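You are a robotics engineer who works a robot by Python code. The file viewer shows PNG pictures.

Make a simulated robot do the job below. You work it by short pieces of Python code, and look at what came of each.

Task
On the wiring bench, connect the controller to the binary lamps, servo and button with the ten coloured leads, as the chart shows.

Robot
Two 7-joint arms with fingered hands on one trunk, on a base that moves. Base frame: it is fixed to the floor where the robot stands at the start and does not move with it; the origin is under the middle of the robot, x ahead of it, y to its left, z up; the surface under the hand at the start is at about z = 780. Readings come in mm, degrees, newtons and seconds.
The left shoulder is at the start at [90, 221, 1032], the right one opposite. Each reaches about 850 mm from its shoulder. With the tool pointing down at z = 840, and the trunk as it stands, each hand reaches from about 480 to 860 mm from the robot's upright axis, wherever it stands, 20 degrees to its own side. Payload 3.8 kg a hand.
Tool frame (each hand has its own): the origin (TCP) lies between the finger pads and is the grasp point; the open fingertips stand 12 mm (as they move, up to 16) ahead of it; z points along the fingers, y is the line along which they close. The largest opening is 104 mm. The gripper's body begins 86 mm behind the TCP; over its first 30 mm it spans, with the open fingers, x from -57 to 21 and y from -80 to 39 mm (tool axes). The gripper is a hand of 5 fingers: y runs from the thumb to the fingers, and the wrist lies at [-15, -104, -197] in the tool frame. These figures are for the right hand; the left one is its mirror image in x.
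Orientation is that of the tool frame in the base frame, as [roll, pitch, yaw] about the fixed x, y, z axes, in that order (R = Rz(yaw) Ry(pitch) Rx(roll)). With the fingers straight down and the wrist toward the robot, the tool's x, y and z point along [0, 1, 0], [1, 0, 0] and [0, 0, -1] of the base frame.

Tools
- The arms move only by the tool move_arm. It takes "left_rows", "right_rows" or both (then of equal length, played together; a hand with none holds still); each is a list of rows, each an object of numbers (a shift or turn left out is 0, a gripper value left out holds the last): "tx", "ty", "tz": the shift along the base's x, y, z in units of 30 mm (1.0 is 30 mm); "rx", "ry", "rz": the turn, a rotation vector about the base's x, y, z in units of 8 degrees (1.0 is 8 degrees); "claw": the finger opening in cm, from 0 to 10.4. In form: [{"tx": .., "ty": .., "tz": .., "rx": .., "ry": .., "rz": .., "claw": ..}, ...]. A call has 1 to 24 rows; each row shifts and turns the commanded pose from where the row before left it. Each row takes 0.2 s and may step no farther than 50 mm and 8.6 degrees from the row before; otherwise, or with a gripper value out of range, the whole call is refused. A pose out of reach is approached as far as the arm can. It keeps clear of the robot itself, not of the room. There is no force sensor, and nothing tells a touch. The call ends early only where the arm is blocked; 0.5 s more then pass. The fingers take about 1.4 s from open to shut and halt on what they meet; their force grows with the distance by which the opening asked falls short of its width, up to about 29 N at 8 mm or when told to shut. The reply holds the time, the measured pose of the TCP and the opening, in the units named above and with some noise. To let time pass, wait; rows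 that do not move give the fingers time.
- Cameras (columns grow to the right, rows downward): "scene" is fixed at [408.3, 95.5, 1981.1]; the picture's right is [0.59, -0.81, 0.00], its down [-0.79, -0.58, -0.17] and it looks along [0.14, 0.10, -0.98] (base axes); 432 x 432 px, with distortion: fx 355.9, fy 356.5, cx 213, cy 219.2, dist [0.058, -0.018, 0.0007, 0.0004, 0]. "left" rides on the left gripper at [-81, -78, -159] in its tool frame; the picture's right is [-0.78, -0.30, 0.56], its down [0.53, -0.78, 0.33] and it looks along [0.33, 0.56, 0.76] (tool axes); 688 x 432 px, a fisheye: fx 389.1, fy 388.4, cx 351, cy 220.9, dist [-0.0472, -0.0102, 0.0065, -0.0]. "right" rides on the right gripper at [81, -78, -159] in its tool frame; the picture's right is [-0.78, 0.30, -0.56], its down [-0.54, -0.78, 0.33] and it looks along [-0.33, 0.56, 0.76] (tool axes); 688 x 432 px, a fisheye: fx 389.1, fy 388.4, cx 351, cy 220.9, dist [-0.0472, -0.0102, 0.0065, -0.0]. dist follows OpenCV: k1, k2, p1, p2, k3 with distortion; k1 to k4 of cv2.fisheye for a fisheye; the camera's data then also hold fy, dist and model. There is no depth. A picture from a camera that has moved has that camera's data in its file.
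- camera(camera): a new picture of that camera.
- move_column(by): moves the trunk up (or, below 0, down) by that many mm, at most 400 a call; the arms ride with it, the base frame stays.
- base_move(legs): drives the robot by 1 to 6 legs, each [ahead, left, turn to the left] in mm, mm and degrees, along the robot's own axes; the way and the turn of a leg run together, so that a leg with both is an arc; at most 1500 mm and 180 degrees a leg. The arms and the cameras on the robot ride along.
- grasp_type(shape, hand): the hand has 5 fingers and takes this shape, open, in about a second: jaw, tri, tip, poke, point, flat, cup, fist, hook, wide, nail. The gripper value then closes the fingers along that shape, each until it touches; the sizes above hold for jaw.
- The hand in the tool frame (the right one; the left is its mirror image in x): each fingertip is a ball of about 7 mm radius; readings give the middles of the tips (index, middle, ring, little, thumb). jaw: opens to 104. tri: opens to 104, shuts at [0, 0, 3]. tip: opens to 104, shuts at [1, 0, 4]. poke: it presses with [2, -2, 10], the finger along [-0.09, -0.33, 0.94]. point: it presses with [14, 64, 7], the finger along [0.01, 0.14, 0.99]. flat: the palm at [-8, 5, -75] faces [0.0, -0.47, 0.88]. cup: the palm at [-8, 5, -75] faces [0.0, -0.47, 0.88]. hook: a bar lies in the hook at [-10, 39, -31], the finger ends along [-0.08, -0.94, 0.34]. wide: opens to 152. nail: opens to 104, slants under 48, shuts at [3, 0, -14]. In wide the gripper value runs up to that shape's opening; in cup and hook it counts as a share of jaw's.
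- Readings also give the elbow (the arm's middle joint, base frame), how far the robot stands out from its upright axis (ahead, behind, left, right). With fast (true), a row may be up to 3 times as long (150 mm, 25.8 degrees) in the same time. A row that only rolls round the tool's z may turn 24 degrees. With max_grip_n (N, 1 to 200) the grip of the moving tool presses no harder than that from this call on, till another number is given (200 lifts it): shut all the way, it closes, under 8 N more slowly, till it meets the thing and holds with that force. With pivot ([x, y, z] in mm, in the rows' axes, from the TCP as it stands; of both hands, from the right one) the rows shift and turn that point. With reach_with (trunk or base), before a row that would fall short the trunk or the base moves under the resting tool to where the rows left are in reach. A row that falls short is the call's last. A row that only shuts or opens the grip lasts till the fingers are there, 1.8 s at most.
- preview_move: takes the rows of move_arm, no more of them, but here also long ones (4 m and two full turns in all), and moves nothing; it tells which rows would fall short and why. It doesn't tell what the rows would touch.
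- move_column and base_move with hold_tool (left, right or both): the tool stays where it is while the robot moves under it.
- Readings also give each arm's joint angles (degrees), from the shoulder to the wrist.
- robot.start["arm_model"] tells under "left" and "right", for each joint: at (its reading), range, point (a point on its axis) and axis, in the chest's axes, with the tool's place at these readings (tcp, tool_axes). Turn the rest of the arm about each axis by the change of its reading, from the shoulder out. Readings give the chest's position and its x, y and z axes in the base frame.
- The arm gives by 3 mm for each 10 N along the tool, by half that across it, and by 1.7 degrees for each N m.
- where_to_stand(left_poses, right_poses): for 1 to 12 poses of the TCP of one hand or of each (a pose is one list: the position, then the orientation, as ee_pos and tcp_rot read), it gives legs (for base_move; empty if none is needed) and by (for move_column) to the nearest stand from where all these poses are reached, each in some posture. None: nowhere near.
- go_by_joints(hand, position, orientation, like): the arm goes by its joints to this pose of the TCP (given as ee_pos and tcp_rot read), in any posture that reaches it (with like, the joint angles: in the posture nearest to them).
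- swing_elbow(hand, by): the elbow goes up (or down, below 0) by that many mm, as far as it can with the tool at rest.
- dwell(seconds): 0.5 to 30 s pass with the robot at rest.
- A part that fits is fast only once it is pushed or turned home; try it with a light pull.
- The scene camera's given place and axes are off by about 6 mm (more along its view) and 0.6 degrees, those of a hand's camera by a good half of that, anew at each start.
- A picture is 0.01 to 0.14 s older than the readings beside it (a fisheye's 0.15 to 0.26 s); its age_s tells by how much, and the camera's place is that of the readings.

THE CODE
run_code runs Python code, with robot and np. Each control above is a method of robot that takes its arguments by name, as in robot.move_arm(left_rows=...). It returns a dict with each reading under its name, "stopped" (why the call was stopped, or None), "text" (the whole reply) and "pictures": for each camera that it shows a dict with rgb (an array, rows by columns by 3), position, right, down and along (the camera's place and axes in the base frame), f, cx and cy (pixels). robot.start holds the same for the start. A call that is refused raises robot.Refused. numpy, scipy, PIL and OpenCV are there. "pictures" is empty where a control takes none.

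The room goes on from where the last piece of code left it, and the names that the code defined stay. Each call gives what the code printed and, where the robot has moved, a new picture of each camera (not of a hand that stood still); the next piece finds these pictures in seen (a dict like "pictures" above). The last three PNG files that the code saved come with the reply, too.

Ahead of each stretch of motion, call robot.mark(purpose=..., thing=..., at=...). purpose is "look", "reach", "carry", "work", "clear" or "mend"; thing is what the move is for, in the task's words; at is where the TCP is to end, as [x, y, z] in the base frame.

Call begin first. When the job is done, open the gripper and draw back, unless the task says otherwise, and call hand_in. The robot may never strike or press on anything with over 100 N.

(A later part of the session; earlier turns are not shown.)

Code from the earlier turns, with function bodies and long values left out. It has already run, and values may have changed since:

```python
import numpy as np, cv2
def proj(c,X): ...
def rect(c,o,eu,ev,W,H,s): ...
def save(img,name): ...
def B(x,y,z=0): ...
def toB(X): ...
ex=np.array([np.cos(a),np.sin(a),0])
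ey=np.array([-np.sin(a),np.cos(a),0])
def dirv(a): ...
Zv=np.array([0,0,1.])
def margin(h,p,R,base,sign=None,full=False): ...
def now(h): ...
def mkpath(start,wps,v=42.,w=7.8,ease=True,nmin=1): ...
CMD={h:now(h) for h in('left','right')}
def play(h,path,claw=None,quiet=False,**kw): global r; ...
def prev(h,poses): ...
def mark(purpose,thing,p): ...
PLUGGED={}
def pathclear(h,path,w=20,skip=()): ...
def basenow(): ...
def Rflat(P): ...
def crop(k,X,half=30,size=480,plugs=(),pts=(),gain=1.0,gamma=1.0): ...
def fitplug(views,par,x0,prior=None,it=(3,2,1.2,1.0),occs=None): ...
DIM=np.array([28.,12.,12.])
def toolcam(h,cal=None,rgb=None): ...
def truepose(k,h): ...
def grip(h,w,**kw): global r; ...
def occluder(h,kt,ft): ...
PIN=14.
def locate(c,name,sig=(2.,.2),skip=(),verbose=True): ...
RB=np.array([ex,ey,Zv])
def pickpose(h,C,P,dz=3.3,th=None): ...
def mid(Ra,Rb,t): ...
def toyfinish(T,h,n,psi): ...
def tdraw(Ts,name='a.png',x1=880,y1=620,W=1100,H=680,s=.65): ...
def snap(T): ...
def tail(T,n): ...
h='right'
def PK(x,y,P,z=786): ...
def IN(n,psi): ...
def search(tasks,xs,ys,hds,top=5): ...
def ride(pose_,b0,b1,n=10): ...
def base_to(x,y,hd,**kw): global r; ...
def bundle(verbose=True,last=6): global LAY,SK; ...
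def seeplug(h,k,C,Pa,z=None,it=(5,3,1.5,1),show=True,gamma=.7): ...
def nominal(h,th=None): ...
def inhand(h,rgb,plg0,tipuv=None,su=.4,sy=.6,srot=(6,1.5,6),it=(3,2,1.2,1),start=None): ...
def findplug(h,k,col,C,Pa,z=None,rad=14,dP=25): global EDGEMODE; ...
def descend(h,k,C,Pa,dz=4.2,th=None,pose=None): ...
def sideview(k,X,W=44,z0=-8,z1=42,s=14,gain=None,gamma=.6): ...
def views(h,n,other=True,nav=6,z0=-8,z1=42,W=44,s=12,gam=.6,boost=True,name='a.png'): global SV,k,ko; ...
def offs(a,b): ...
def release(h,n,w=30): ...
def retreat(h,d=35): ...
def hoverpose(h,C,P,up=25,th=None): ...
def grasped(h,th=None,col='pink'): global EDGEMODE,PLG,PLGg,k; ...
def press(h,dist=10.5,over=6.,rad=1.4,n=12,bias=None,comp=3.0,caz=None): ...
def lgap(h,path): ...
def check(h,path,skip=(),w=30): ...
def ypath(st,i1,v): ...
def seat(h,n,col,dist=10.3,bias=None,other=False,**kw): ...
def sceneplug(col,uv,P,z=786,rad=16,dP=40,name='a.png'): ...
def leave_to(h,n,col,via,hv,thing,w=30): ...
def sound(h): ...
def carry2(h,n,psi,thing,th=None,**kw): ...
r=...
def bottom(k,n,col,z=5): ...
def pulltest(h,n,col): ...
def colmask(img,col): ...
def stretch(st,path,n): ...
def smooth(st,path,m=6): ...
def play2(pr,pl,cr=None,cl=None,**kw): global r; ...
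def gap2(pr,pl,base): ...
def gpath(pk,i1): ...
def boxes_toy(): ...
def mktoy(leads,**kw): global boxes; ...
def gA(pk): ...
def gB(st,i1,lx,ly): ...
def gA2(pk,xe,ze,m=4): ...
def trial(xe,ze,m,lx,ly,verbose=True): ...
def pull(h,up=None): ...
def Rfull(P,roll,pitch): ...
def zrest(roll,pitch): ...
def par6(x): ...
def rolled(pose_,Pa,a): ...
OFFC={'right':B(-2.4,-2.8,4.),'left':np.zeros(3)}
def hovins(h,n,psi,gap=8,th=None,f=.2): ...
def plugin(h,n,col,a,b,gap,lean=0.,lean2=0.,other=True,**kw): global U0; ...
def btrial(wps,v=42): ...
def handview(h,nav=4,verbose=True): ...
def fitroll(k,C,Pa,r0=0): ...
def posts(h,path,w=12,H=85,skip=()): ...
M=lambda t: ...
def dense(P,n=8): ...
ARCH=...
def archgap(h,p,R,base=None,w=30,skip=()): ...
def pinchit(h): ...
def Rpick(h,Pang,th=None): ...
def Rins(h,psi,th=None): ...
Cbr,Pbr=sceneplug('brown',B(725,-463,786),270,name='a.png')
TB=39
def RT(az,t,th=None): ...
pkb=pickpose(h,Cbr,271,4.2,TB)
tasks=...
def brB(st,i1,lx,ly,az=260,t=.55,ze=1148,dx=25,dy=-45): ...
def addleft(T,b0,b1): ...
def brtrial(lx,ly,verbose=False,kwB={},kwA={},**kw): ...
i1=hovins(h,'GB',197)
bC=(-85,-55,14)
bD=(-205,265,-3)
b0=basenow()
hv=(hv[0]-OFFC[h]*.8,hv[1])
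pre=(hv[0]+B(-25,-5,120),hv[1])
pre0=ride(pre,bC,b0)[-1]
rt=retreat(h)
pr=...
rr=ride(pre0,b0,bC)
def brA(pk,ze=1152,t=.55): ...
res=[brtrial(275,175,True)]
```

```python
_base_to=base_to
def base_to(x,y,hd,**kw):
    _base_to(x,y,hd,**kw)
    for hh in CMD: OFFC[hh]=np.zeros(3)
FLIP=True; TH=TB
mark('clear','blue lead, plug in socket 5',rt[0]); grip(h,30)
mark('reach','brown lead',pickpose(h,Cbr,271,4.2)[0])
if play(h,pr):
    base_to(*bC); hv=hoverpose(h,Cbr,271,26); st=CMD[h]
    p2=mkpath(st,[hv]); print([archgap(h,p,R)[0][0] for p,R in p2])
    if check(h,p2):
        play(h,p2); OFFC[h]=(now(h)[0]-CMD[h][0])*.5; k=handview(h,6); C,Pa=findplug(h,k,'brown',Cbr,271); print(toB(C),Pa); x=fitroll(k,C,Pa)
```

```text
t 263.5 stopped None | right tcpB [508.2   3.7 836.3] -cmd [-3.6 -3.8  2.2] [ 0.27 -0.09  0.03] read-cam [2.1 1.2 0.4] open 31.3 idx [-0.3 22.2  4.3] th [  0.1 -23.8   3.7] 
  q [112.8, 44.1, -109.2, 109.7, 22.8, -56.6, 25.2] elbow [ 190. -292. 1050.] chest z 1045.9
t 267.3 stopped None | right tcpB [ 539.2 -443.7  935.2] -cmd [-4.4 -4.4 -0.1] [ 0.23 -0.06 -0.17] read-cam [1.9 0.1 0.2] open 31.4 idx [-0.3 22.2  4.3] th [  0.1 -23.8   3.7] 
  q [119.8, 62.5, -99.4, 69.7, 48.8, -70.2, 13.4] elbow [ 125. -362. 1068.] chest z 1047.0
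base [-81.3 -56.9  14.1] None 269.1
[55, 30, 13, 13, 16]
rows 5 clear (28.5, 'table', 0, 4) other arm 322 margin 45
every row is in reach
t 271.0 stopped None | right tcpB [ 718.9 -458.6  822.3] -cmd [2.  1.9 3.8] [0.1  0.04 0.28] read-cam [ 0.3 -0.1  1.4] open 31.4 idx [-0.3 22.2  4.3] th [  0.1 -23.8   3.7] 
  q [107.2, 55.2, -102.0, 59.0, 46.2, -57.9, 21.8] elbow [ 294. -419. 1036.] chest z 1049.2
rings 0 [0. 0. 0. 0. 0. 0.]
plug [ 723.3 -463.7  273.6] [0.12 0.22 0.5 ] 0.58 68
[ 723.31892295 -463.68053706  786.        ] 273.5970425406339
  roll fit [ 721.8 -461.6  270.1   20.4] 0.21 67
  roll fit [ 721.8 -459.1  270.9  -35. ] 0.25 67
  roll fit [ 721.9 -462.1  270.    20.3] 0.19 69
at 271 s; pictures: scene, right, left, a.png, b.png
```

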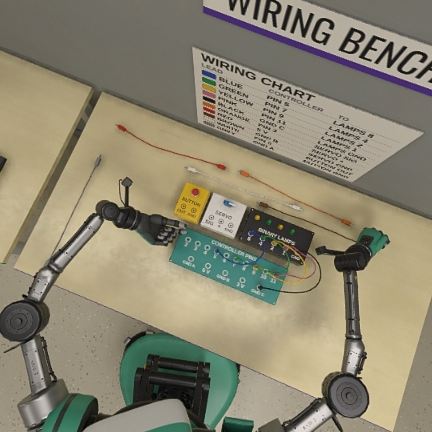

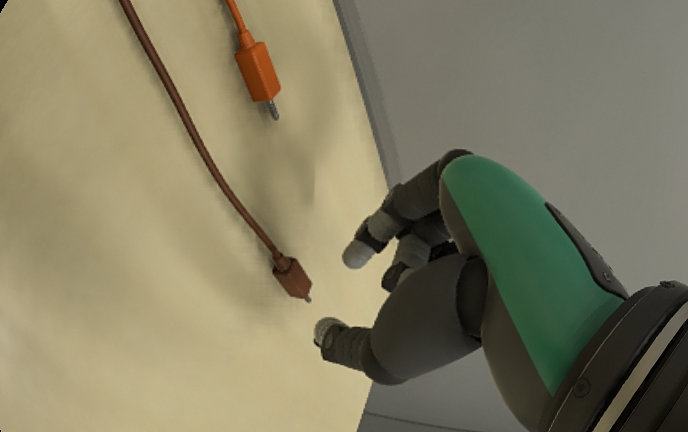

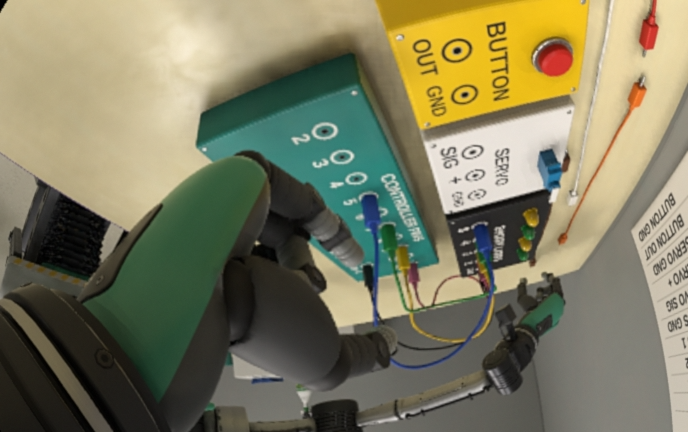

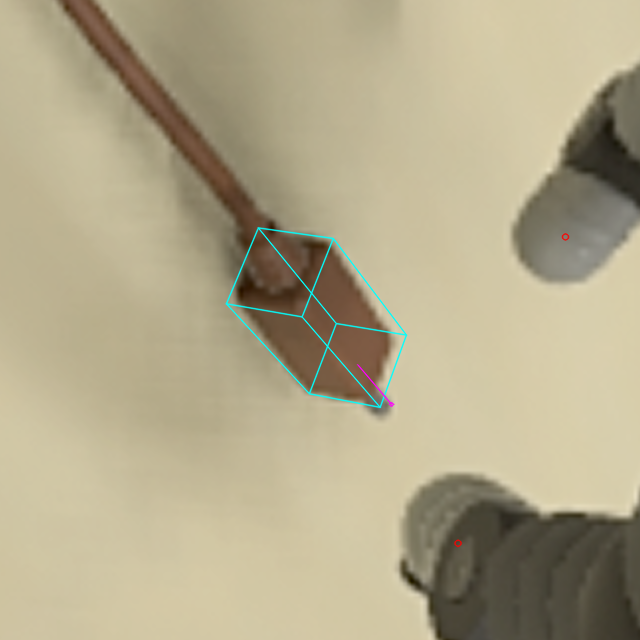

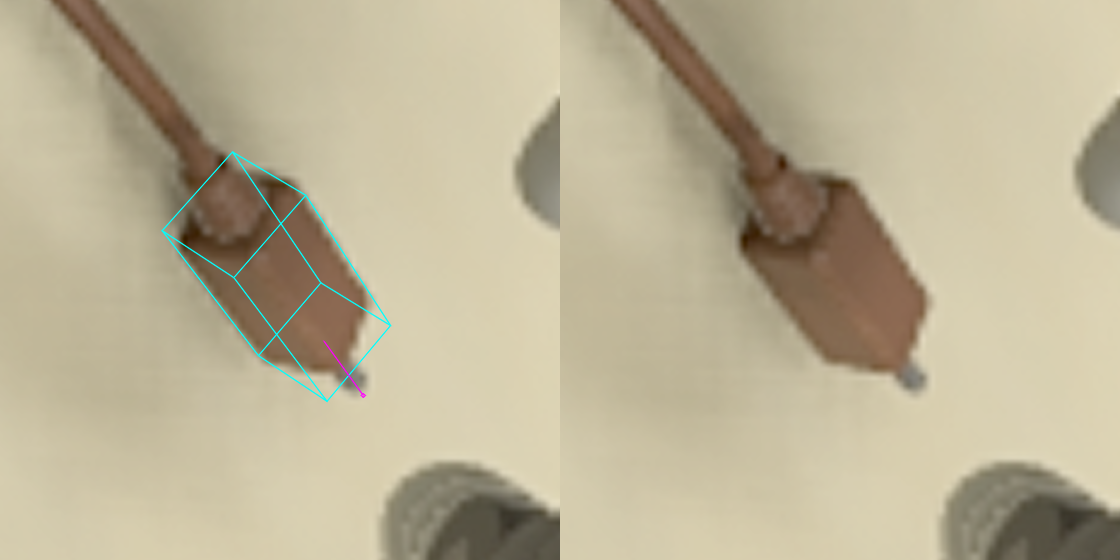

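```python
print(DIM,PIN); k=handview(h,10); ft=np.array(r[h+'_fingertips']); occ=occluder(h,toolcam(h),ft); ims=[]
for D in(DIM,np.array(DIM)-[.4,.6,.6],np.array(DIM)-[.8,1,1]):
    x,sd,e,n=fitplug([k],lambda x:(B(x[0],x[1],786),Rflat(x[2]),D),[723,-463.5,271],it=(1.5,1,1,.8),occs=[occ]); print(x.round(1),sd.round(2),round(e,2),n)
    ims.append(crop(k,B(x[0],x[1],786),22,440,plugs=[(B(x[0],x[1],786),Rflat(x[2]))],gamma=.7))
save(np.hstack(ims),'a.png')
im=rect(k,B(760,-390,786),-ey,-ex,120,70,9); save(im,'b.png'); print(toB(k['position']),toB(truepose(k,h)[0]))
```

```text
[28. 12. 12.] 14.0
rings 0 [0. 0. 0. 0. 0. 0.]
[ 723.2 -463.6  273.8] [0.12 0.25 0.51] 0.65 68
[ 722.9 -462.6  270.9] [0.07 0.2  0.41] 0.27 64
[ 722.8 -462.8  270.1] [0.05 0.16 0.41] 0.17 61
[ 638.07998871 -296.70074548  894.38768322] [ 718.42058395 -459.07068915  821.31824557]
at 271 s; pictures: a.png, b.png
```

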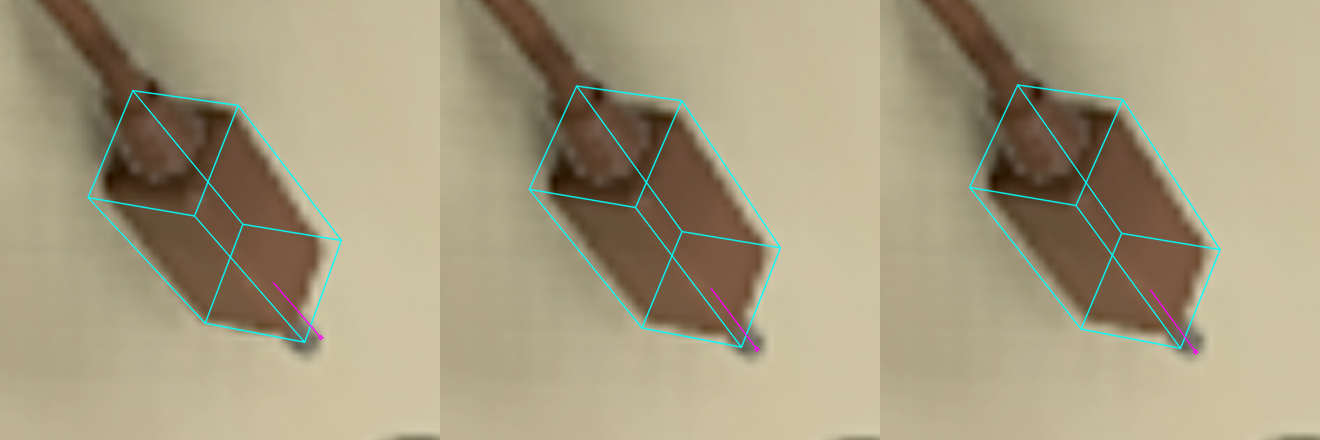

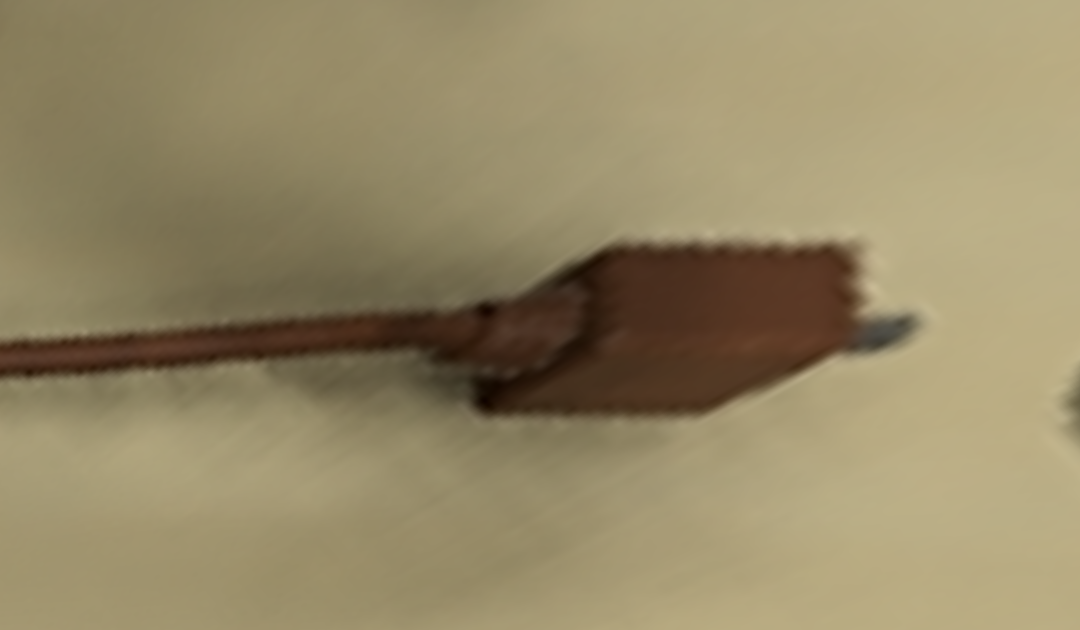

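```python
DIM=np.array([27.3,11.15,11.15]); PIN=14.35
OFFC[h]=B(1.8,1.6,4.2); k=handview(h,6); C,Pa=seeplug(h,k,B(723.5,-464,786),270,it=(1.5,1,1,.8),show=False); print(toB(truepose(k,h)[0]).round(1))
descend(h,k,C,270.3); pinchit(h); grasped(h,None,'brown'); sound(h)
```

```text
rings 0 [0. 0. 0. 0. 0. 0.]
plug [ 724.2 -464.2  270. ] [0.05 0.15 0.39] 0.13 61
[ 718.8 -458.8  822.5]
t 272.3 stopped None | right tcpB [ 721.3 -461.2  791.5] -cmd [-1.4  0.2  2.8] [-0.24 -0.29  0.23] read-cam [ 2.4 -0.3  0.7] open 31.4 idx [-0.3 22.2  4.3] th [  0.1 -23.8   3.7] 
  q [103.4, 52.6, -102.0, 54.7, 44.9, -55.2, 24.2] elbow [ 302. -406. 1024.] chest z 1049.1
t 273.9 stopped None | right tcpB [ 721.4 -461.1  791.4] -cmd [-1.3  0.3  2.7] [-0.22 -0.28  0.22] read-cam [ 2.4 -0.4  0.7] open 8.8 idx [1.4 9.4 3.8] th [ -0.5 -10.8   2.6] 
  q [103.4, 52.6, -102.0, 54.7, 44.9, -55.2, 24.2] elbow [ 302. -406. 1024.] chest z 1049.1
rings 0 [0. 0. 0. 0. 0. 0.]
inhand [-1.4 -0.2 -0.  -0.  -0.  -0.3] res 0.12 22
plug [ 722.3 -463.7  785.6] tips z 788.3 790.4
sound True [ 1.9 20.2  1.2]
at 274 s; pictures: scene, right, a.png
```

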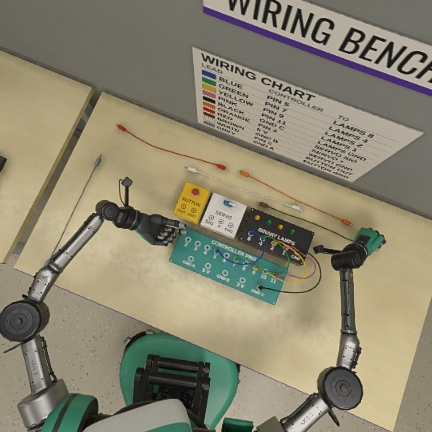

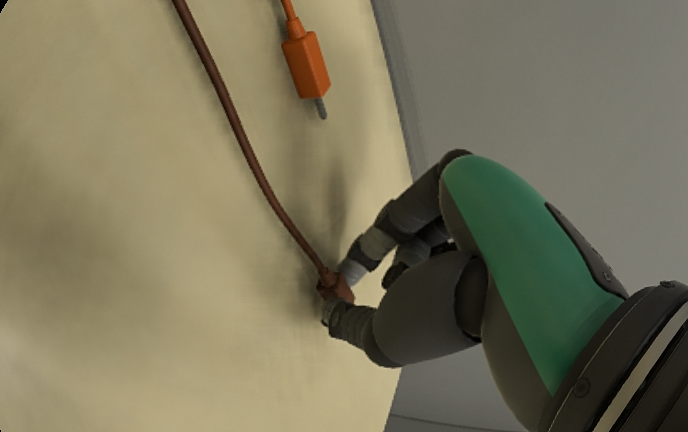

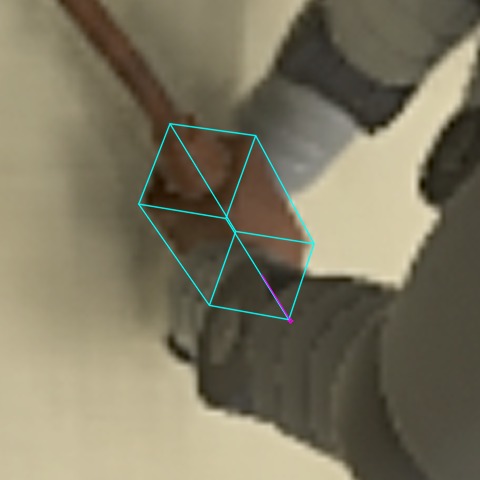

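```python
pkb=CMD[h]; pa=brA(pkb); bC_=basenow(); i1=hovins(h,'GB',197,9,f=.5)
rr=ride(pa[-1],bC_,bD); pb=brB(rr[-1],i1,270,178); print('gap',gap2(pb,[ride(CMD['left'],bC_,bD)[-1]],bD),[archgap(h,p,R,bD)[0][0] for p,R in pb[-8:]],[archgap(h,p,R)[0][0] for p,R in pa])
if check(h,pa[2:],w=12):
    mark('carry','brown lead, plug to GND B',i1[0])
    if play(h,pa,quiet=True):
        base_to(*bD); i1=hovins(h,'GB',197,9,f=.5); pb=brB(CMD[h],i1,270,178)
        o=prev(h,pb[::-2][::-1])
        if 'every row' in o['text'] and play(h,pb): OFFC[h]=(now(h)[0]-CMD[h][0])*.5; views(h,'GB')
```

```text
gap [322, 322, 322, 322, 322, 322, 322, 322, 322, 300, 273, 255, 244, 237, 235, 230, 223, 214, 201, 199, 198, 203, 208, 209, 210, 212, 216, 225, 234, 234, 235] [161, 140, 121, 103, 87, 73, 49, 43] [29, 21, 49, 99, 148, 199, 165, 193, 236, 245, 255, 256, 258, 259, 259]
rows 13 clear (83.1, 'table', 0, 0) other arm 322 margin 28
every row is in reach
base [-209.   273.1   -3.2] None 280.6
every row is in reach
t 287.9 stopped None | right tcpB [452.2 -52.5 854.6] -cmd [-0.  -3.7 -1.5] [0.12 0.   0.02] read-cam [0.6 1.7 0.6] open 7.3 idx [1.4 9.4 3.8] th [  0.4 -10.    1.7] 
  q [105.8, 62.6, -99.3, 110.4, 24.8, -69.9, 153.2] elbow [  16. -205. 1021.] chest z 1041.5
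rings 11 [ 0.01 -0.06 -5.76 -0.05 -0.02 -0.53]
rings 10 [-0.17 -0.07  0.93 -0.09 -0.12 -0.06]
right dirs [array([-0.44, -0.9 ]), array([-0.99,  0.15])] true-cmd [-3.3 -0.4  3. ]
at 288 s; pictures: scene, right, left, a.png
```

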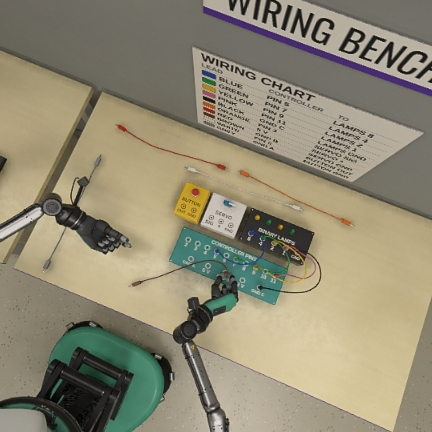

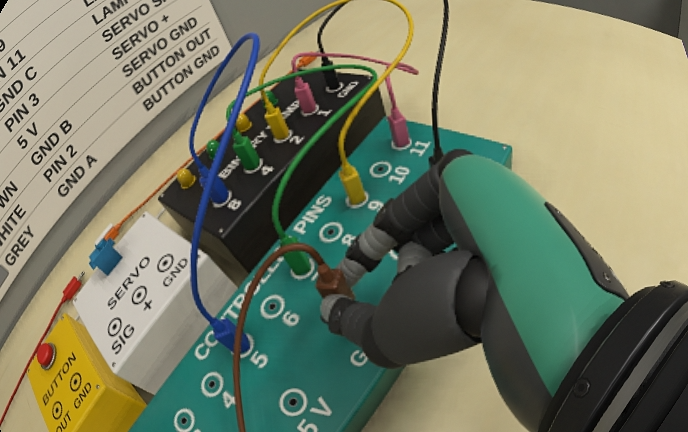

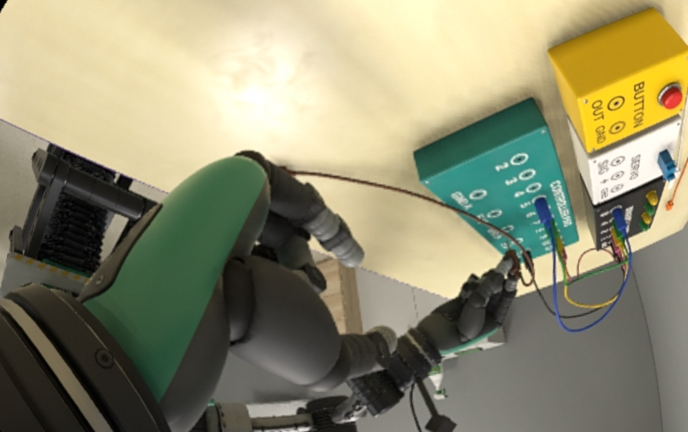

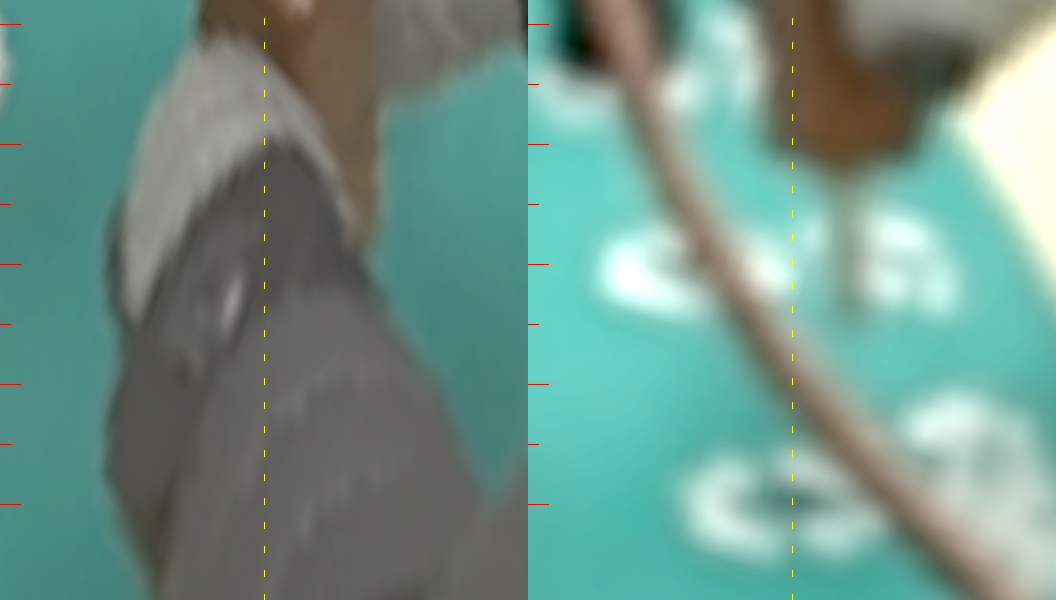

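```python
k=handview(h,10); print({n:round(float(np.linalg.norm(proj(k,SK[n])-locate.d[n])),2) for n in locate.d})
ko=handview('left',14)
EDGEMODE='chroma'; PLG=inhand(h,k['rgb'],nominal(h),srot=(6,6,6)); pt,Rt=truepose(k,h); Cw,Rw=pt+Rt@PLG[0],Rt@PLG[1]
print('tip-socket',toB(Cw+Rw[:,0]*28-SK['GB']).round(1),'axis',toB(Rw[:,0]).round(3),'reading',toB(now(h)[0]-pt).round(1))
save(np.hstack([crop(k,Cw,30,600,plugs=[(Cw,Rw)],gamma=.6),crop(ko,Cw-Zv*10,40,600,plugs=[(Cw,Rw)],gamma=.8)]),'a.png')
save(np.hstack([sideview(k,SK['GB'],44,15,70,12)[0],sideview(ko,SK['GB'],44,-8,47,12,gamma=.9)[0]]),'b.png')
```

```text
rings 11 [ 0.02 -0.08 -5.76 -0.05 -0.02 -0.53]
{'3': 0.11, '4': 0.03, '6': 0.07, '8': 0.1, '10': 0.2, '5V': 0.14, 'bOUT': 0.07, 'bGND': 0.09, 'sSIG': 0.13, 's+': 0.38, 'sGND': 0.26}
rings 10 [-0.16 -0.06  0.92 -0.09 -0.13 -0.06]
inhand [-3.3  0.1 -0.  -0.   0.4 -1.3] res 0.06 21
tip-socket [-3.4 -0.1 13.9] axis [-0.003  0.018 -1.   ] reading [ 3.3 -3.3 -4.5]
at 288 s; pictures: a.png, b.png
```

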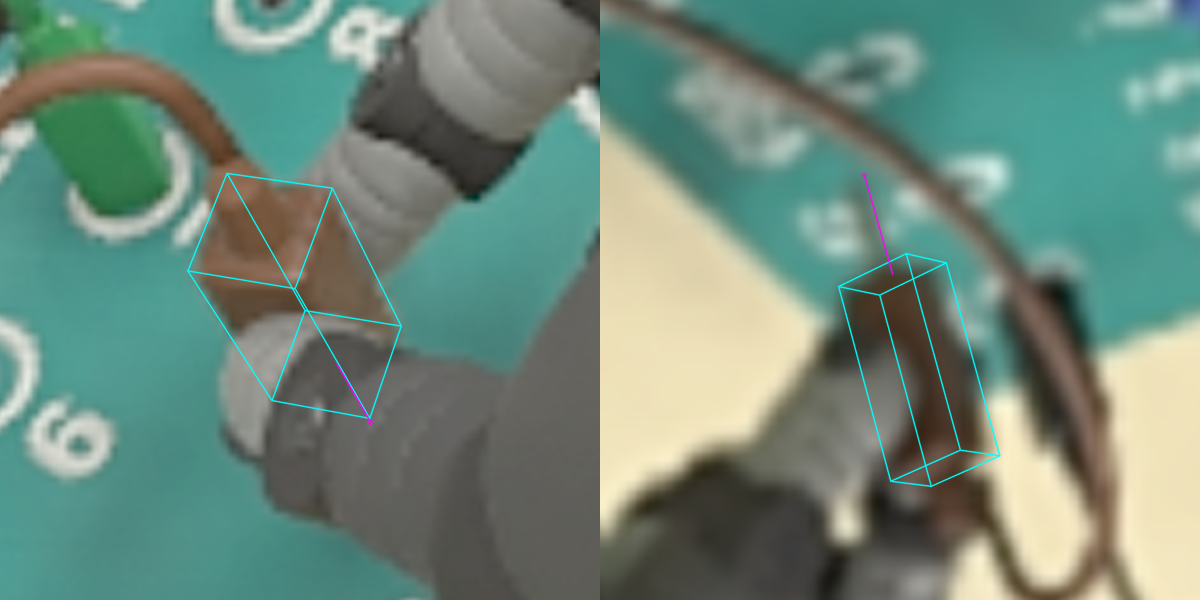

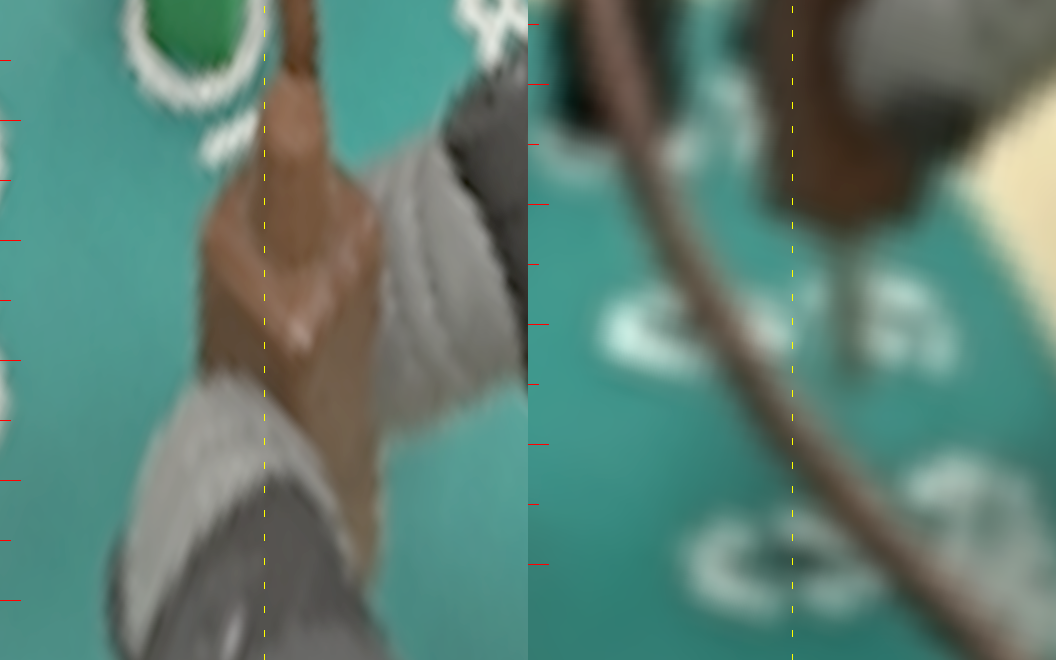

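```python
views(h,'GB',z0=-8,z1=42); d=-offs(1.6,5.0); print(toB(d)); p,R=CMD[h]
mark('work','brown lead, plug into socket GB',p+d-Zv*29.5)
play(h,[(p+d*.6-Zv*5,R),(p+d-Zv*10.5,R),(p+d-Zv*12.5,R)])
def flipviews(n,z0=-8,z1=52,name='a.png'):
    views(h,n,z0=z0,z1=z1,nav=8,gam=.8,name=name); global PLG
    PLG=inhand(h,k['rgb'],nominal(h),srot=(6,6,6)); pt,Rt=truepose(k,h); Cw,Rw=pt+Rt@PLG[0],Rt@PLG[1]; t=Cw+Rw[:,0]*28-SK[n]
    print('tip-socket',toB(t).round(1),'a',round(t@SV[0][2],2),'b',round(t@SV[1][2],2),'axis',toB(Rw[:,0]).round(3))
flipviews('GB')
```

```text
rings 11 [ 0.03 -0.07 -5.75 -0.05 -0.03 -0.53]
rings 10 [-0.18 -0.04  0.91 -0.09 -0.12 -0.06]
right dirs [array([-0.44, -0.9 ]), array([-0.99,  0.15])] true-cmd [-3.3 -0.4  3. ]
[ 4.95947902 -0.64631113 -0.        ]
t 288.7 stopped None | right tcpB [456.5 -50.5 846.2] -cmd [-0.7 -1.1  2.6] [-0.01 -0.17  0.14] read-cam [ 0.9 -0.4 -0.5] open 7.3 idx [ 2.1 10.9  3.5] th [  0.4 -10.    1.7] 
  q [104.3, 61.6, -99.5, 108.9, 23.4, -69.2, 154.2] elbow [  21. -205. 1018.] chest z 1041.1
rings 11 [ 0.45  0.07 -1.36  0.01  0.06  0.01]
rings 10 [-0.63  0.31  0.82 -0.1  -0.13 -0.  ]
right dirs [array([-0.45, -0.89]), array([-0.99,  0.15])] true-cmd [-1.5 -1.3  1.7]
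inhand [-4.3 -0.  -0.  -1.4  1.3 -1.1] res 0.11 25
tip-socket [ 4.  -1.5  1.1] a -0.47 b -4.19 axis [ 0.018  0.022 -1.   ]
at 289 s; pictures: scene, right, a.png
```

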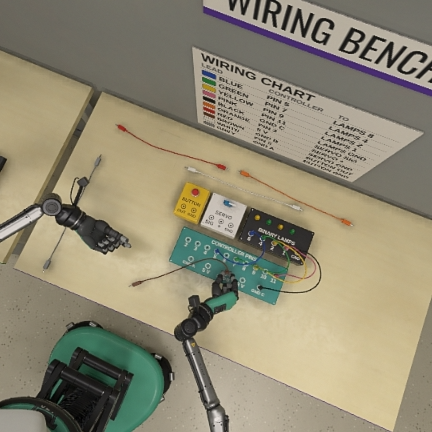

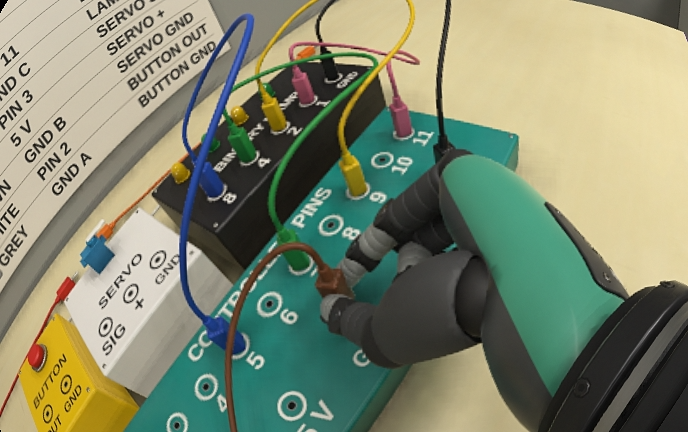

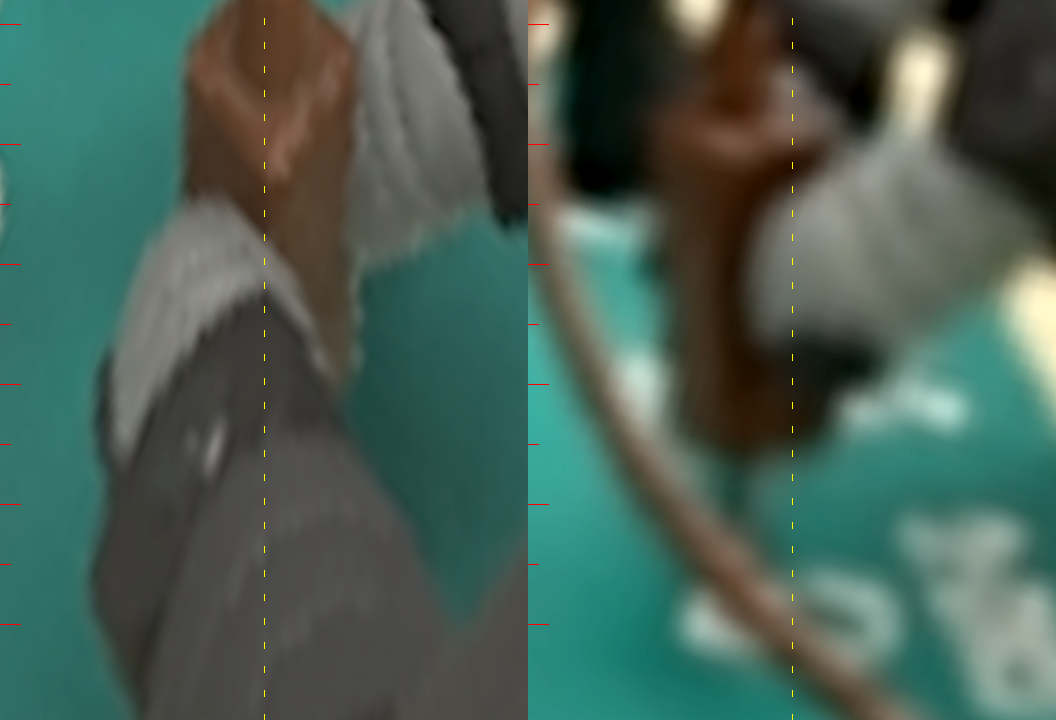

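```python
d=-offs(-.4,-4.3); print(toB(d)); p,R=CMD[h]
play(h,[(p+d*.4+Zv*1.5,R),(p+d+Zv*1.5,R),(p+d+Zv*1.5,R),(p+d+Zv*1.5,R)]); flipviews('GB')
print([ (n,robot.camera(camera=n)['pictures'][n].get('age_s')) for n in('left','right')])
```

```text
[-4.09946996  1.63761285 -0.        ]
t 290.1 stopped None | right tcpB [452.9 -48.6 845. ] -cmd [-0.2 -0.8 -0.1] [ 0.02 -0.    0.05] read-cam [ 0.5 -0.2 -0.1] open 7.3 idx [ 2.1 10.9  3.5] th [  0.4 -10.    1.7] 
  q [104.2, 62.0, -99.4, 109.9, 23.4, -69.8, 154.3] elbow [  20. -209. 1019.] chest z 1041.6
rings 11 [ 0.48  0.64 -0.82 -0.04  0.08 -0.05]
rings 10 [-0.31 -0.03  0.86 -0.11 -0.14 -0.05]
right dirs [array([-0.46, -0.89]), array([-0.99,  0.15])] true-cmd [-1.4 -0.9 -0.5]
inhand [-3.6  0.  -0.  -0.9  0.7 -1.1] res 0.08 25
tip-socket [-0.4  0.5 -0.3] a -0.28 b 0.46 axis [ 0.004  0.02  -1.   ]
[('left', 0.193), ('right', 0.202)]
at 290 s; pictures: scene, right, a.png
```

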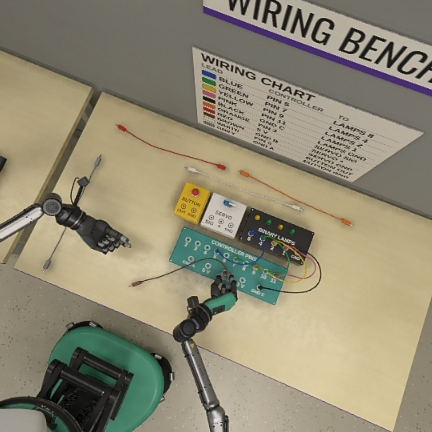

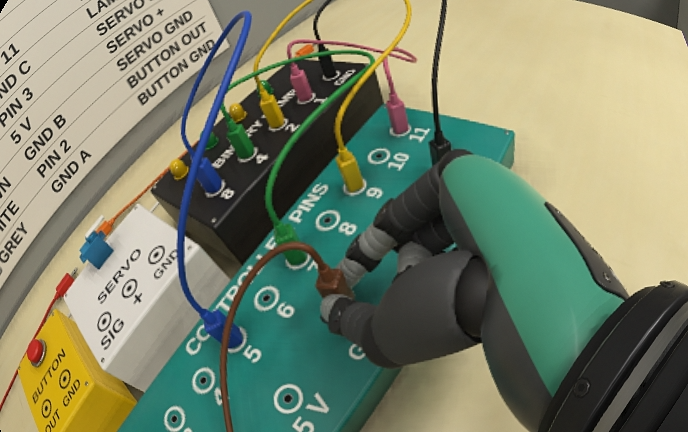

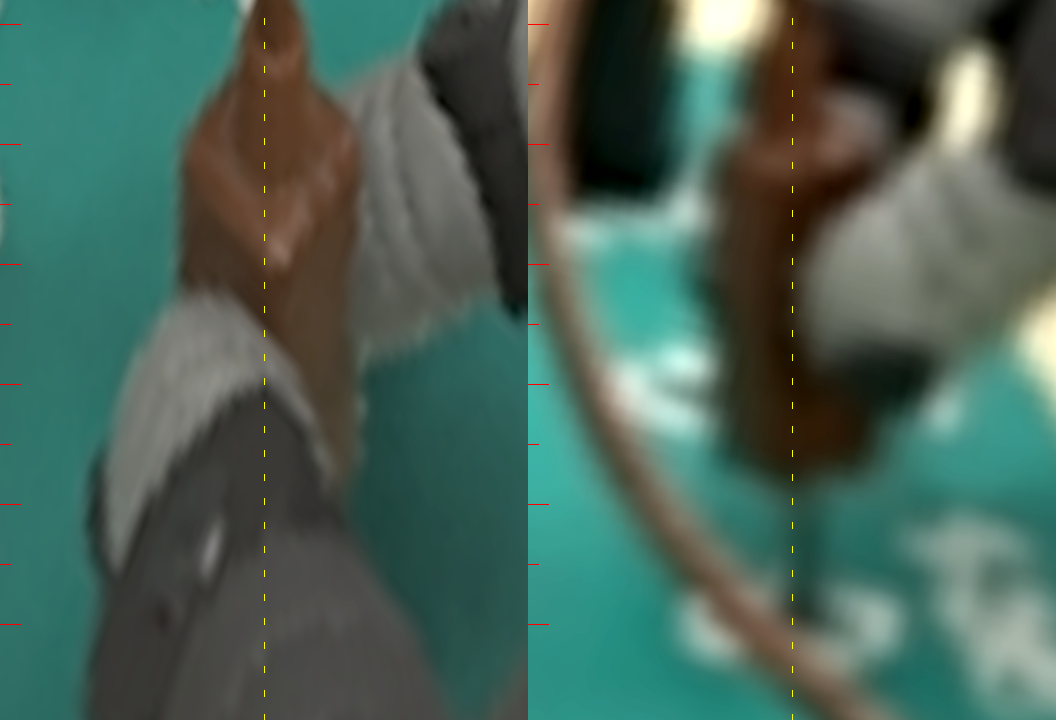

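```python
U0=-.5; d=-offs(-.3,.7); p,R=CMD[h]
play(h,[(p+d-Zv*1,R),(p+d-Zv*3,R),(p+d-Zv*4.5,R),(p+d-Zv*4.5,R)]); flipviews('GB',z1=46)
```

```text
t 291.2 stopped None | right tcpB [451.9 -48.4 841.4] -cmd [-1.8 -0.   0.8] [-0.07 -0.02  0.11] read-cam [ 1.1 -1.6  1.1] open 7.3 idx [ 0.7 10.4  4.1] th [  0.4 -10.    1.7] 
  q [103.7, 61.9, -99.4, 109.8, 22.8, -69.6, 154.7] elbow [  22. -204. 1014.] chest z 1041.7
rings 11 [ 0.76  0.1  -1.66 -0.03  0.08  0.08]
rings 9 [-0.42  0.11  0.74 -0.12 -0.15 -0.05]
right dirs [array([-0.45, -0.89]), array([-0.99,  0.15])] true-cmd [-2.7 -0.6  0.9]
inhand [-2.7  0.2  0.  -0.  -0.4 -0.8] res 0.09 21
tip-socket [-1.4 -0.5 -4.3] a 1.02 b 1.29 axis [-0.01   0.009 -1.   ]
at 291 s; pictures: scene, right, a.png
```

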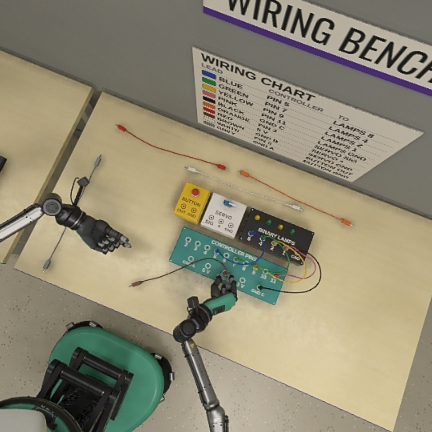

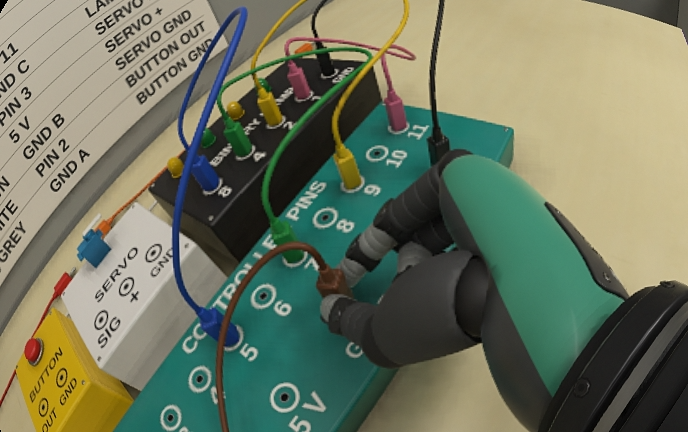

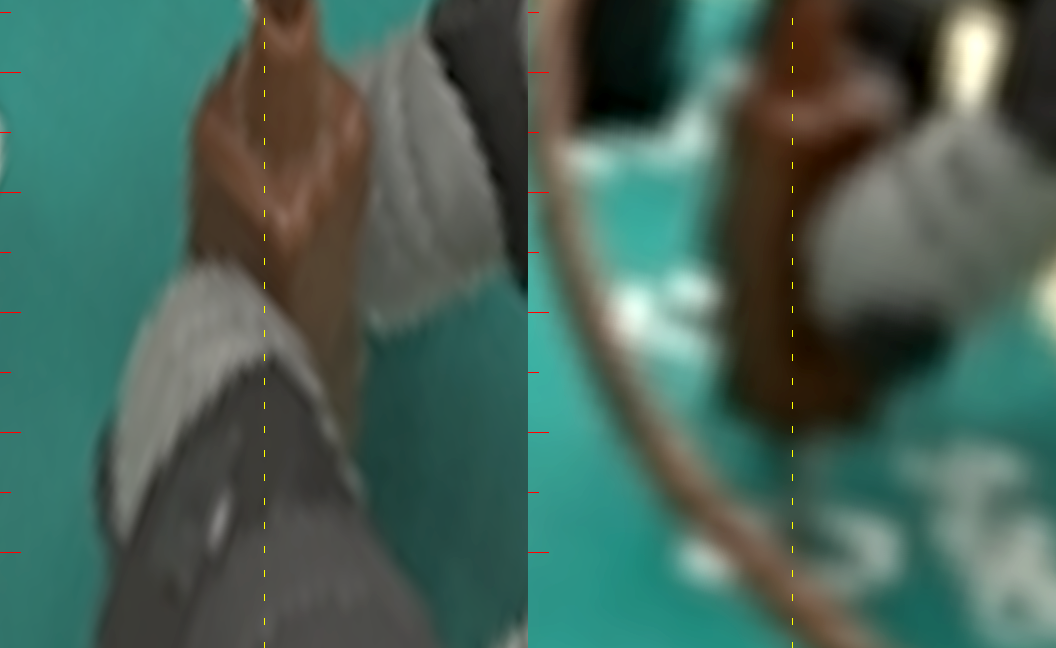

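```python
def still(h,n=1): play(h,[CMD[h]]*n,quiet=True)
press(h,dist=11,over=6.5,rad=1.5,n=14,bias=-offs(1.0,1.0),comp=2.5,caz=15); flipviews('GB',z1=40)
print(bottom(ko,'GB','brown'))
```

```text
t 294.3 stopped None | right tcpB [454.1 -48.6 829.7] -cmd [-3.1 -1.4  6.7] [-0.16 -0.55  0.02] read-cam [0.3 0.2 0.7] open 7.9 idx [0.8 9.2 3.4] th [  1.7 -11.1   2. ] 
  q [102.7, 60.8, -100.8, 108.2, 20.8, -68.6, 156.9] elbow [  25. -203. 1016.] chest z 1042.1
rings 11 [ 0.79 -1.54 -4.92  0.1  -0.05  0.15]
rings 8 [-1.23  0.84  0.55 -0.07 -0.14 -0.04]
right dirs [array([-0.46, -0.89]), array([-0.99,  0.15])] true-cmd [-4.  -1.3  7.6]
inhand [-3.9  0.1  0.  -1.7 -0.7  0.3] res 0.07 21
tip-socket [  1.   -0.3 -13.9] a -0.18 b -1.04 axis [-0.001 -0.012 -1.   ]
5.0
at 294 s; pictures: scene, right, a.png
```

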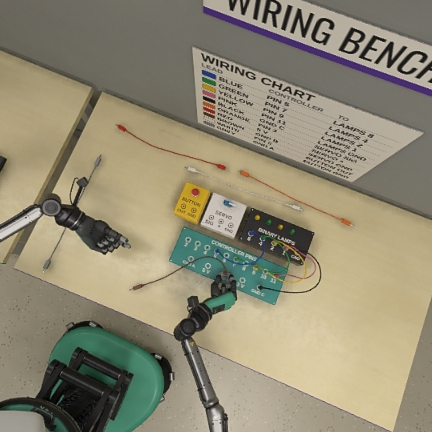

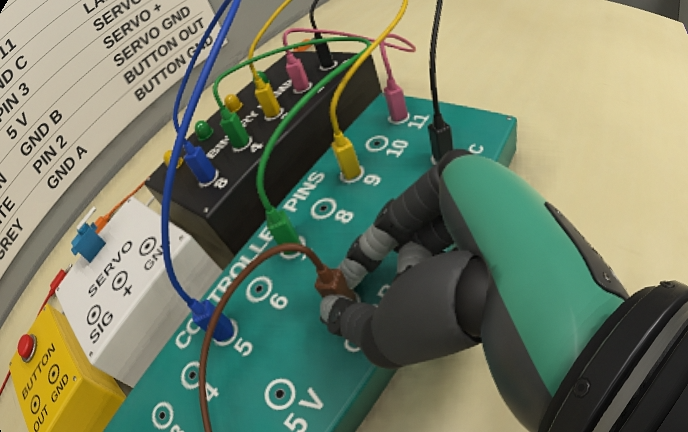

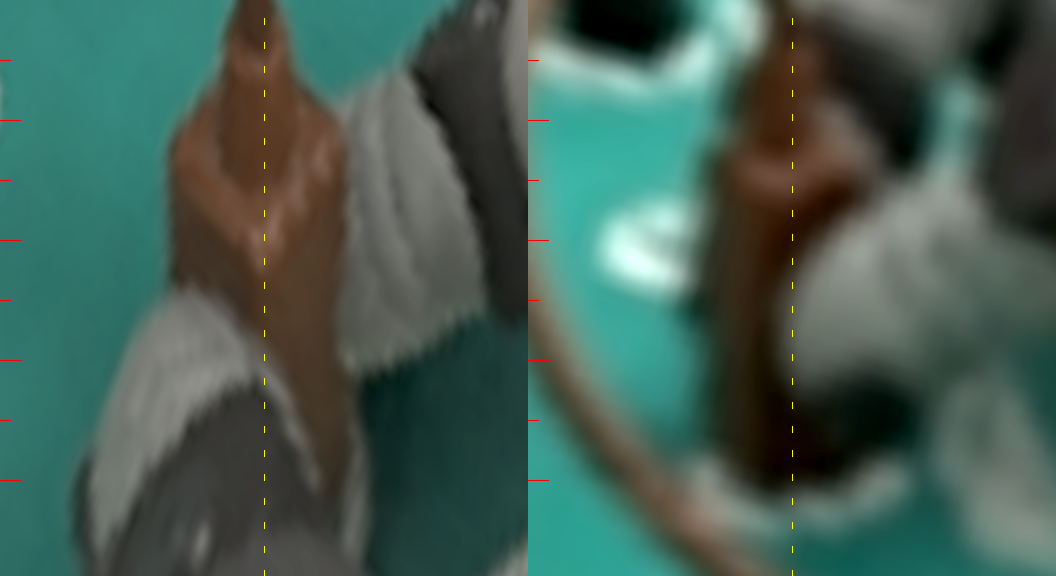

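```python
a0=sideview(ko,SK['GB'],30,-8,40,9,gamma=.8)[0]
e=truepose(k,h)[0]-CMD[h][0]; p,R=CMD[h]; upz=e[2]-U0+4.3; d=dirv(195)*1.8
play(h,[(p+d*.5+Zv*upz*.5,R),(p+d+Zv*(upz-1.5),R),(p+d+Zv*upz,R),(p+d+Zv*upz,R)]); flipviews('GB',z1=40)
save(np.hstack([a0]+[sideview(ko,SK[n],30,-8,40,9,gamma=.8)[0] for n in('GB','5','GC')]),'b.png')
C,Pa=sceneplug('brown',(137,287),150,name='c.png')
```

```text
t 295.2 stopped None | right tcpB [455.3 -47.4 833.2] -cmd [-0.2  0.3 -2.3] [-0.01  0.27  0.08] read-cam [-0.1 -1.4 -1.3] open 7.9 idx [0.8 9.2 3.4] th [  0.1 -10.7   2.2] 
  q [103.1, 61.0, -100.1, 108.8, 22.2, -69.3, 155.6] elbow [  24. -203. 1016.] chest z 1042.3
rings 11 [ 1.51  1.91  0.2  -0.    0.15  0.01]
rings 8 [-0.37 -0.06  1.03 -0.1  -0.06 -0.07]
right dirs [array([-0.47, -0.88]), array([-0.99,  0.15])] true-cmd [-2.2 -0.6 -3.4]
inhand [-1.4  0.8  0.  -2.2 -3.8  0.9] res 0.11 23
tip-socket [ -0.5  -1.5 -15. ] a 1.59 b 0.24 axis [-0.062 -0.038 -0.997]
scene plug [308. 202. 786.] 130.0
at 295 s; pictures: scene, a.png, b.png, c.png
```

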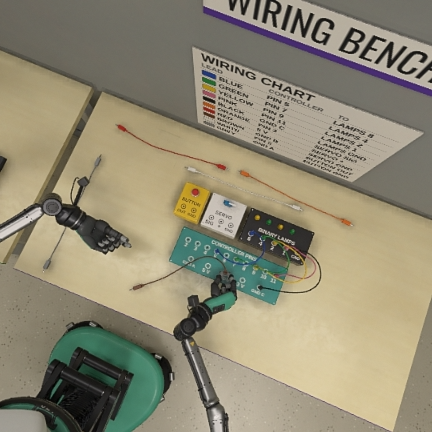

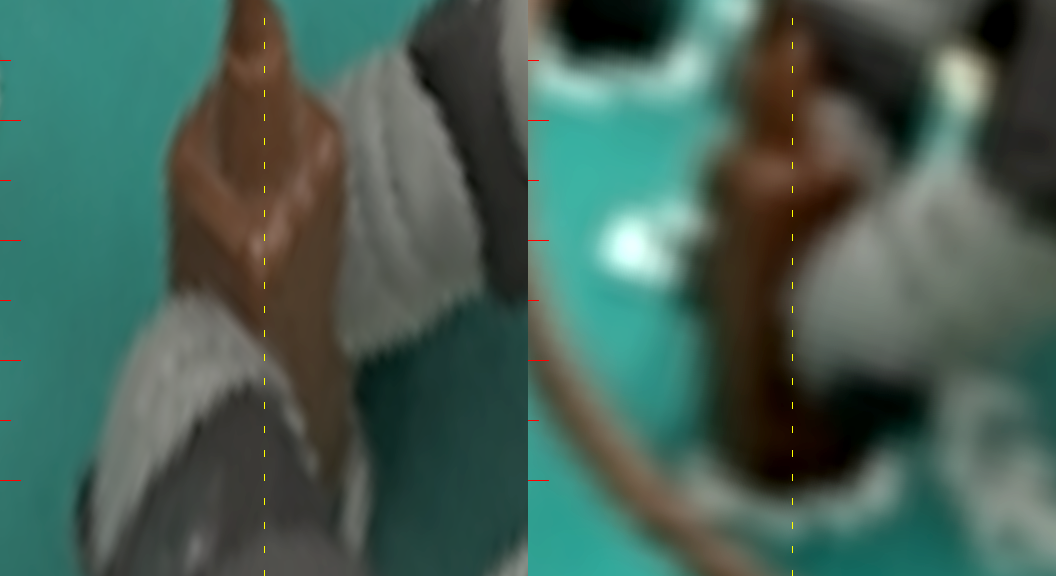

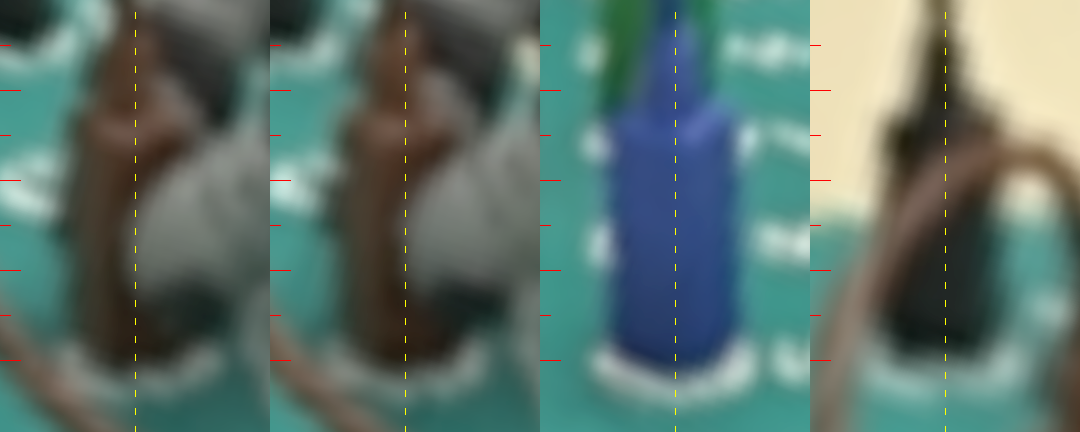

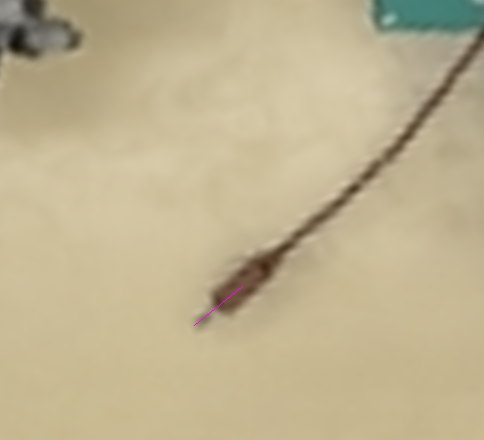

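```python
FLIP=False; TH=36; OFFC[h]=B(-1.3,-.8,0)
def leave_to(h,n,col,via,hv,thing,w=30,d=35):
    rt=retreat(h,d); path=mkpath(CMD[h],[rt]+[(p,mid(rt[1],hv[1],t)) for p,t in via]+[hv]); print('arches',[archgap(h,p,R)[0][0] for p,R in path])
    if not check(h,path,skip=(n,)): return False
    PLUGGED[n]=col; mark('clear',f'{col} lead, plug in socket {n}',rt[0]); grip(h,w)
    mark('reach',thing,hv[0]-Zv*25); return play(h,path+[path[-1]])
ARCH['brown']=dense([[458,-45,850],[462,-35,885],[465,0,900],[455,50,880],[425,85,845],[380,120,810],[340,165,792]])
hv=hoverpose(h,C,Pa,26); hv=(hv[0]-OFFC[h],hv[1])
if leave_to(h,'GB','brown',[(B(370,-10,895),.2),(B(305,130,880),.75)],hv,'brown lead, free plug'):
    k=handview(h); C,Pa=findplug(h,k,'brown',C,Pa); print(toB(C),Pa); save(crop(k,C,32,560,gamma=.6),'b.png')
```

```text
arches [15, 37, 49, 63, 75, 83, 87, 87, 85, 83, 81, 76, 68, 55, 37, 24, 21]
rows 17 clear (25.1, 'ctrl', 13, 0) other arm 80 margin 12
every row is in reach
t 296.8 stopped None | right tcpB [454.4 -47.  835.6] -cmd [-1.   0.7  0.1] [-0.03 -0.08  0.11] read-cam [-0.7  1.  -0.6] open 28.9 idx [-0.1 22.1  4. ] th [ -0.1 -23.1   2.9] 
  q [103.2, 61.0, -100.1, 108.8, 22.1, -69.2, 155.7] elbow [  20. -204. 1018.] chest z 1042.5
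t 300.9 stopped None | right tcpB [307.7 195.2 815.2] -cmd [-0.5  0.8 -2.5] [-0.19  0.12 -0.24] read-cam [0.6 0.9 1.8] open 29.1 idx [-0.1 22.1  4. ] th [ -0.1 -23.1   2.9] 
  q [101.8, 52.3, -94.6, 99.7, 122.5, -44.1, -0.6] elbow [  58. -177. 1012.] chest z 1043.5
rings 4 [-0.72 -0.42  1.49  0.03 -0.07  0.06]
plug [309.4 202.  131.1] [0.1  0.11 0.52] 0.36 71
[309.43271303 202.04645611 786.        ] 131.13992988692587
at 301 s; pictures: scene, right, a.png, b.png
```

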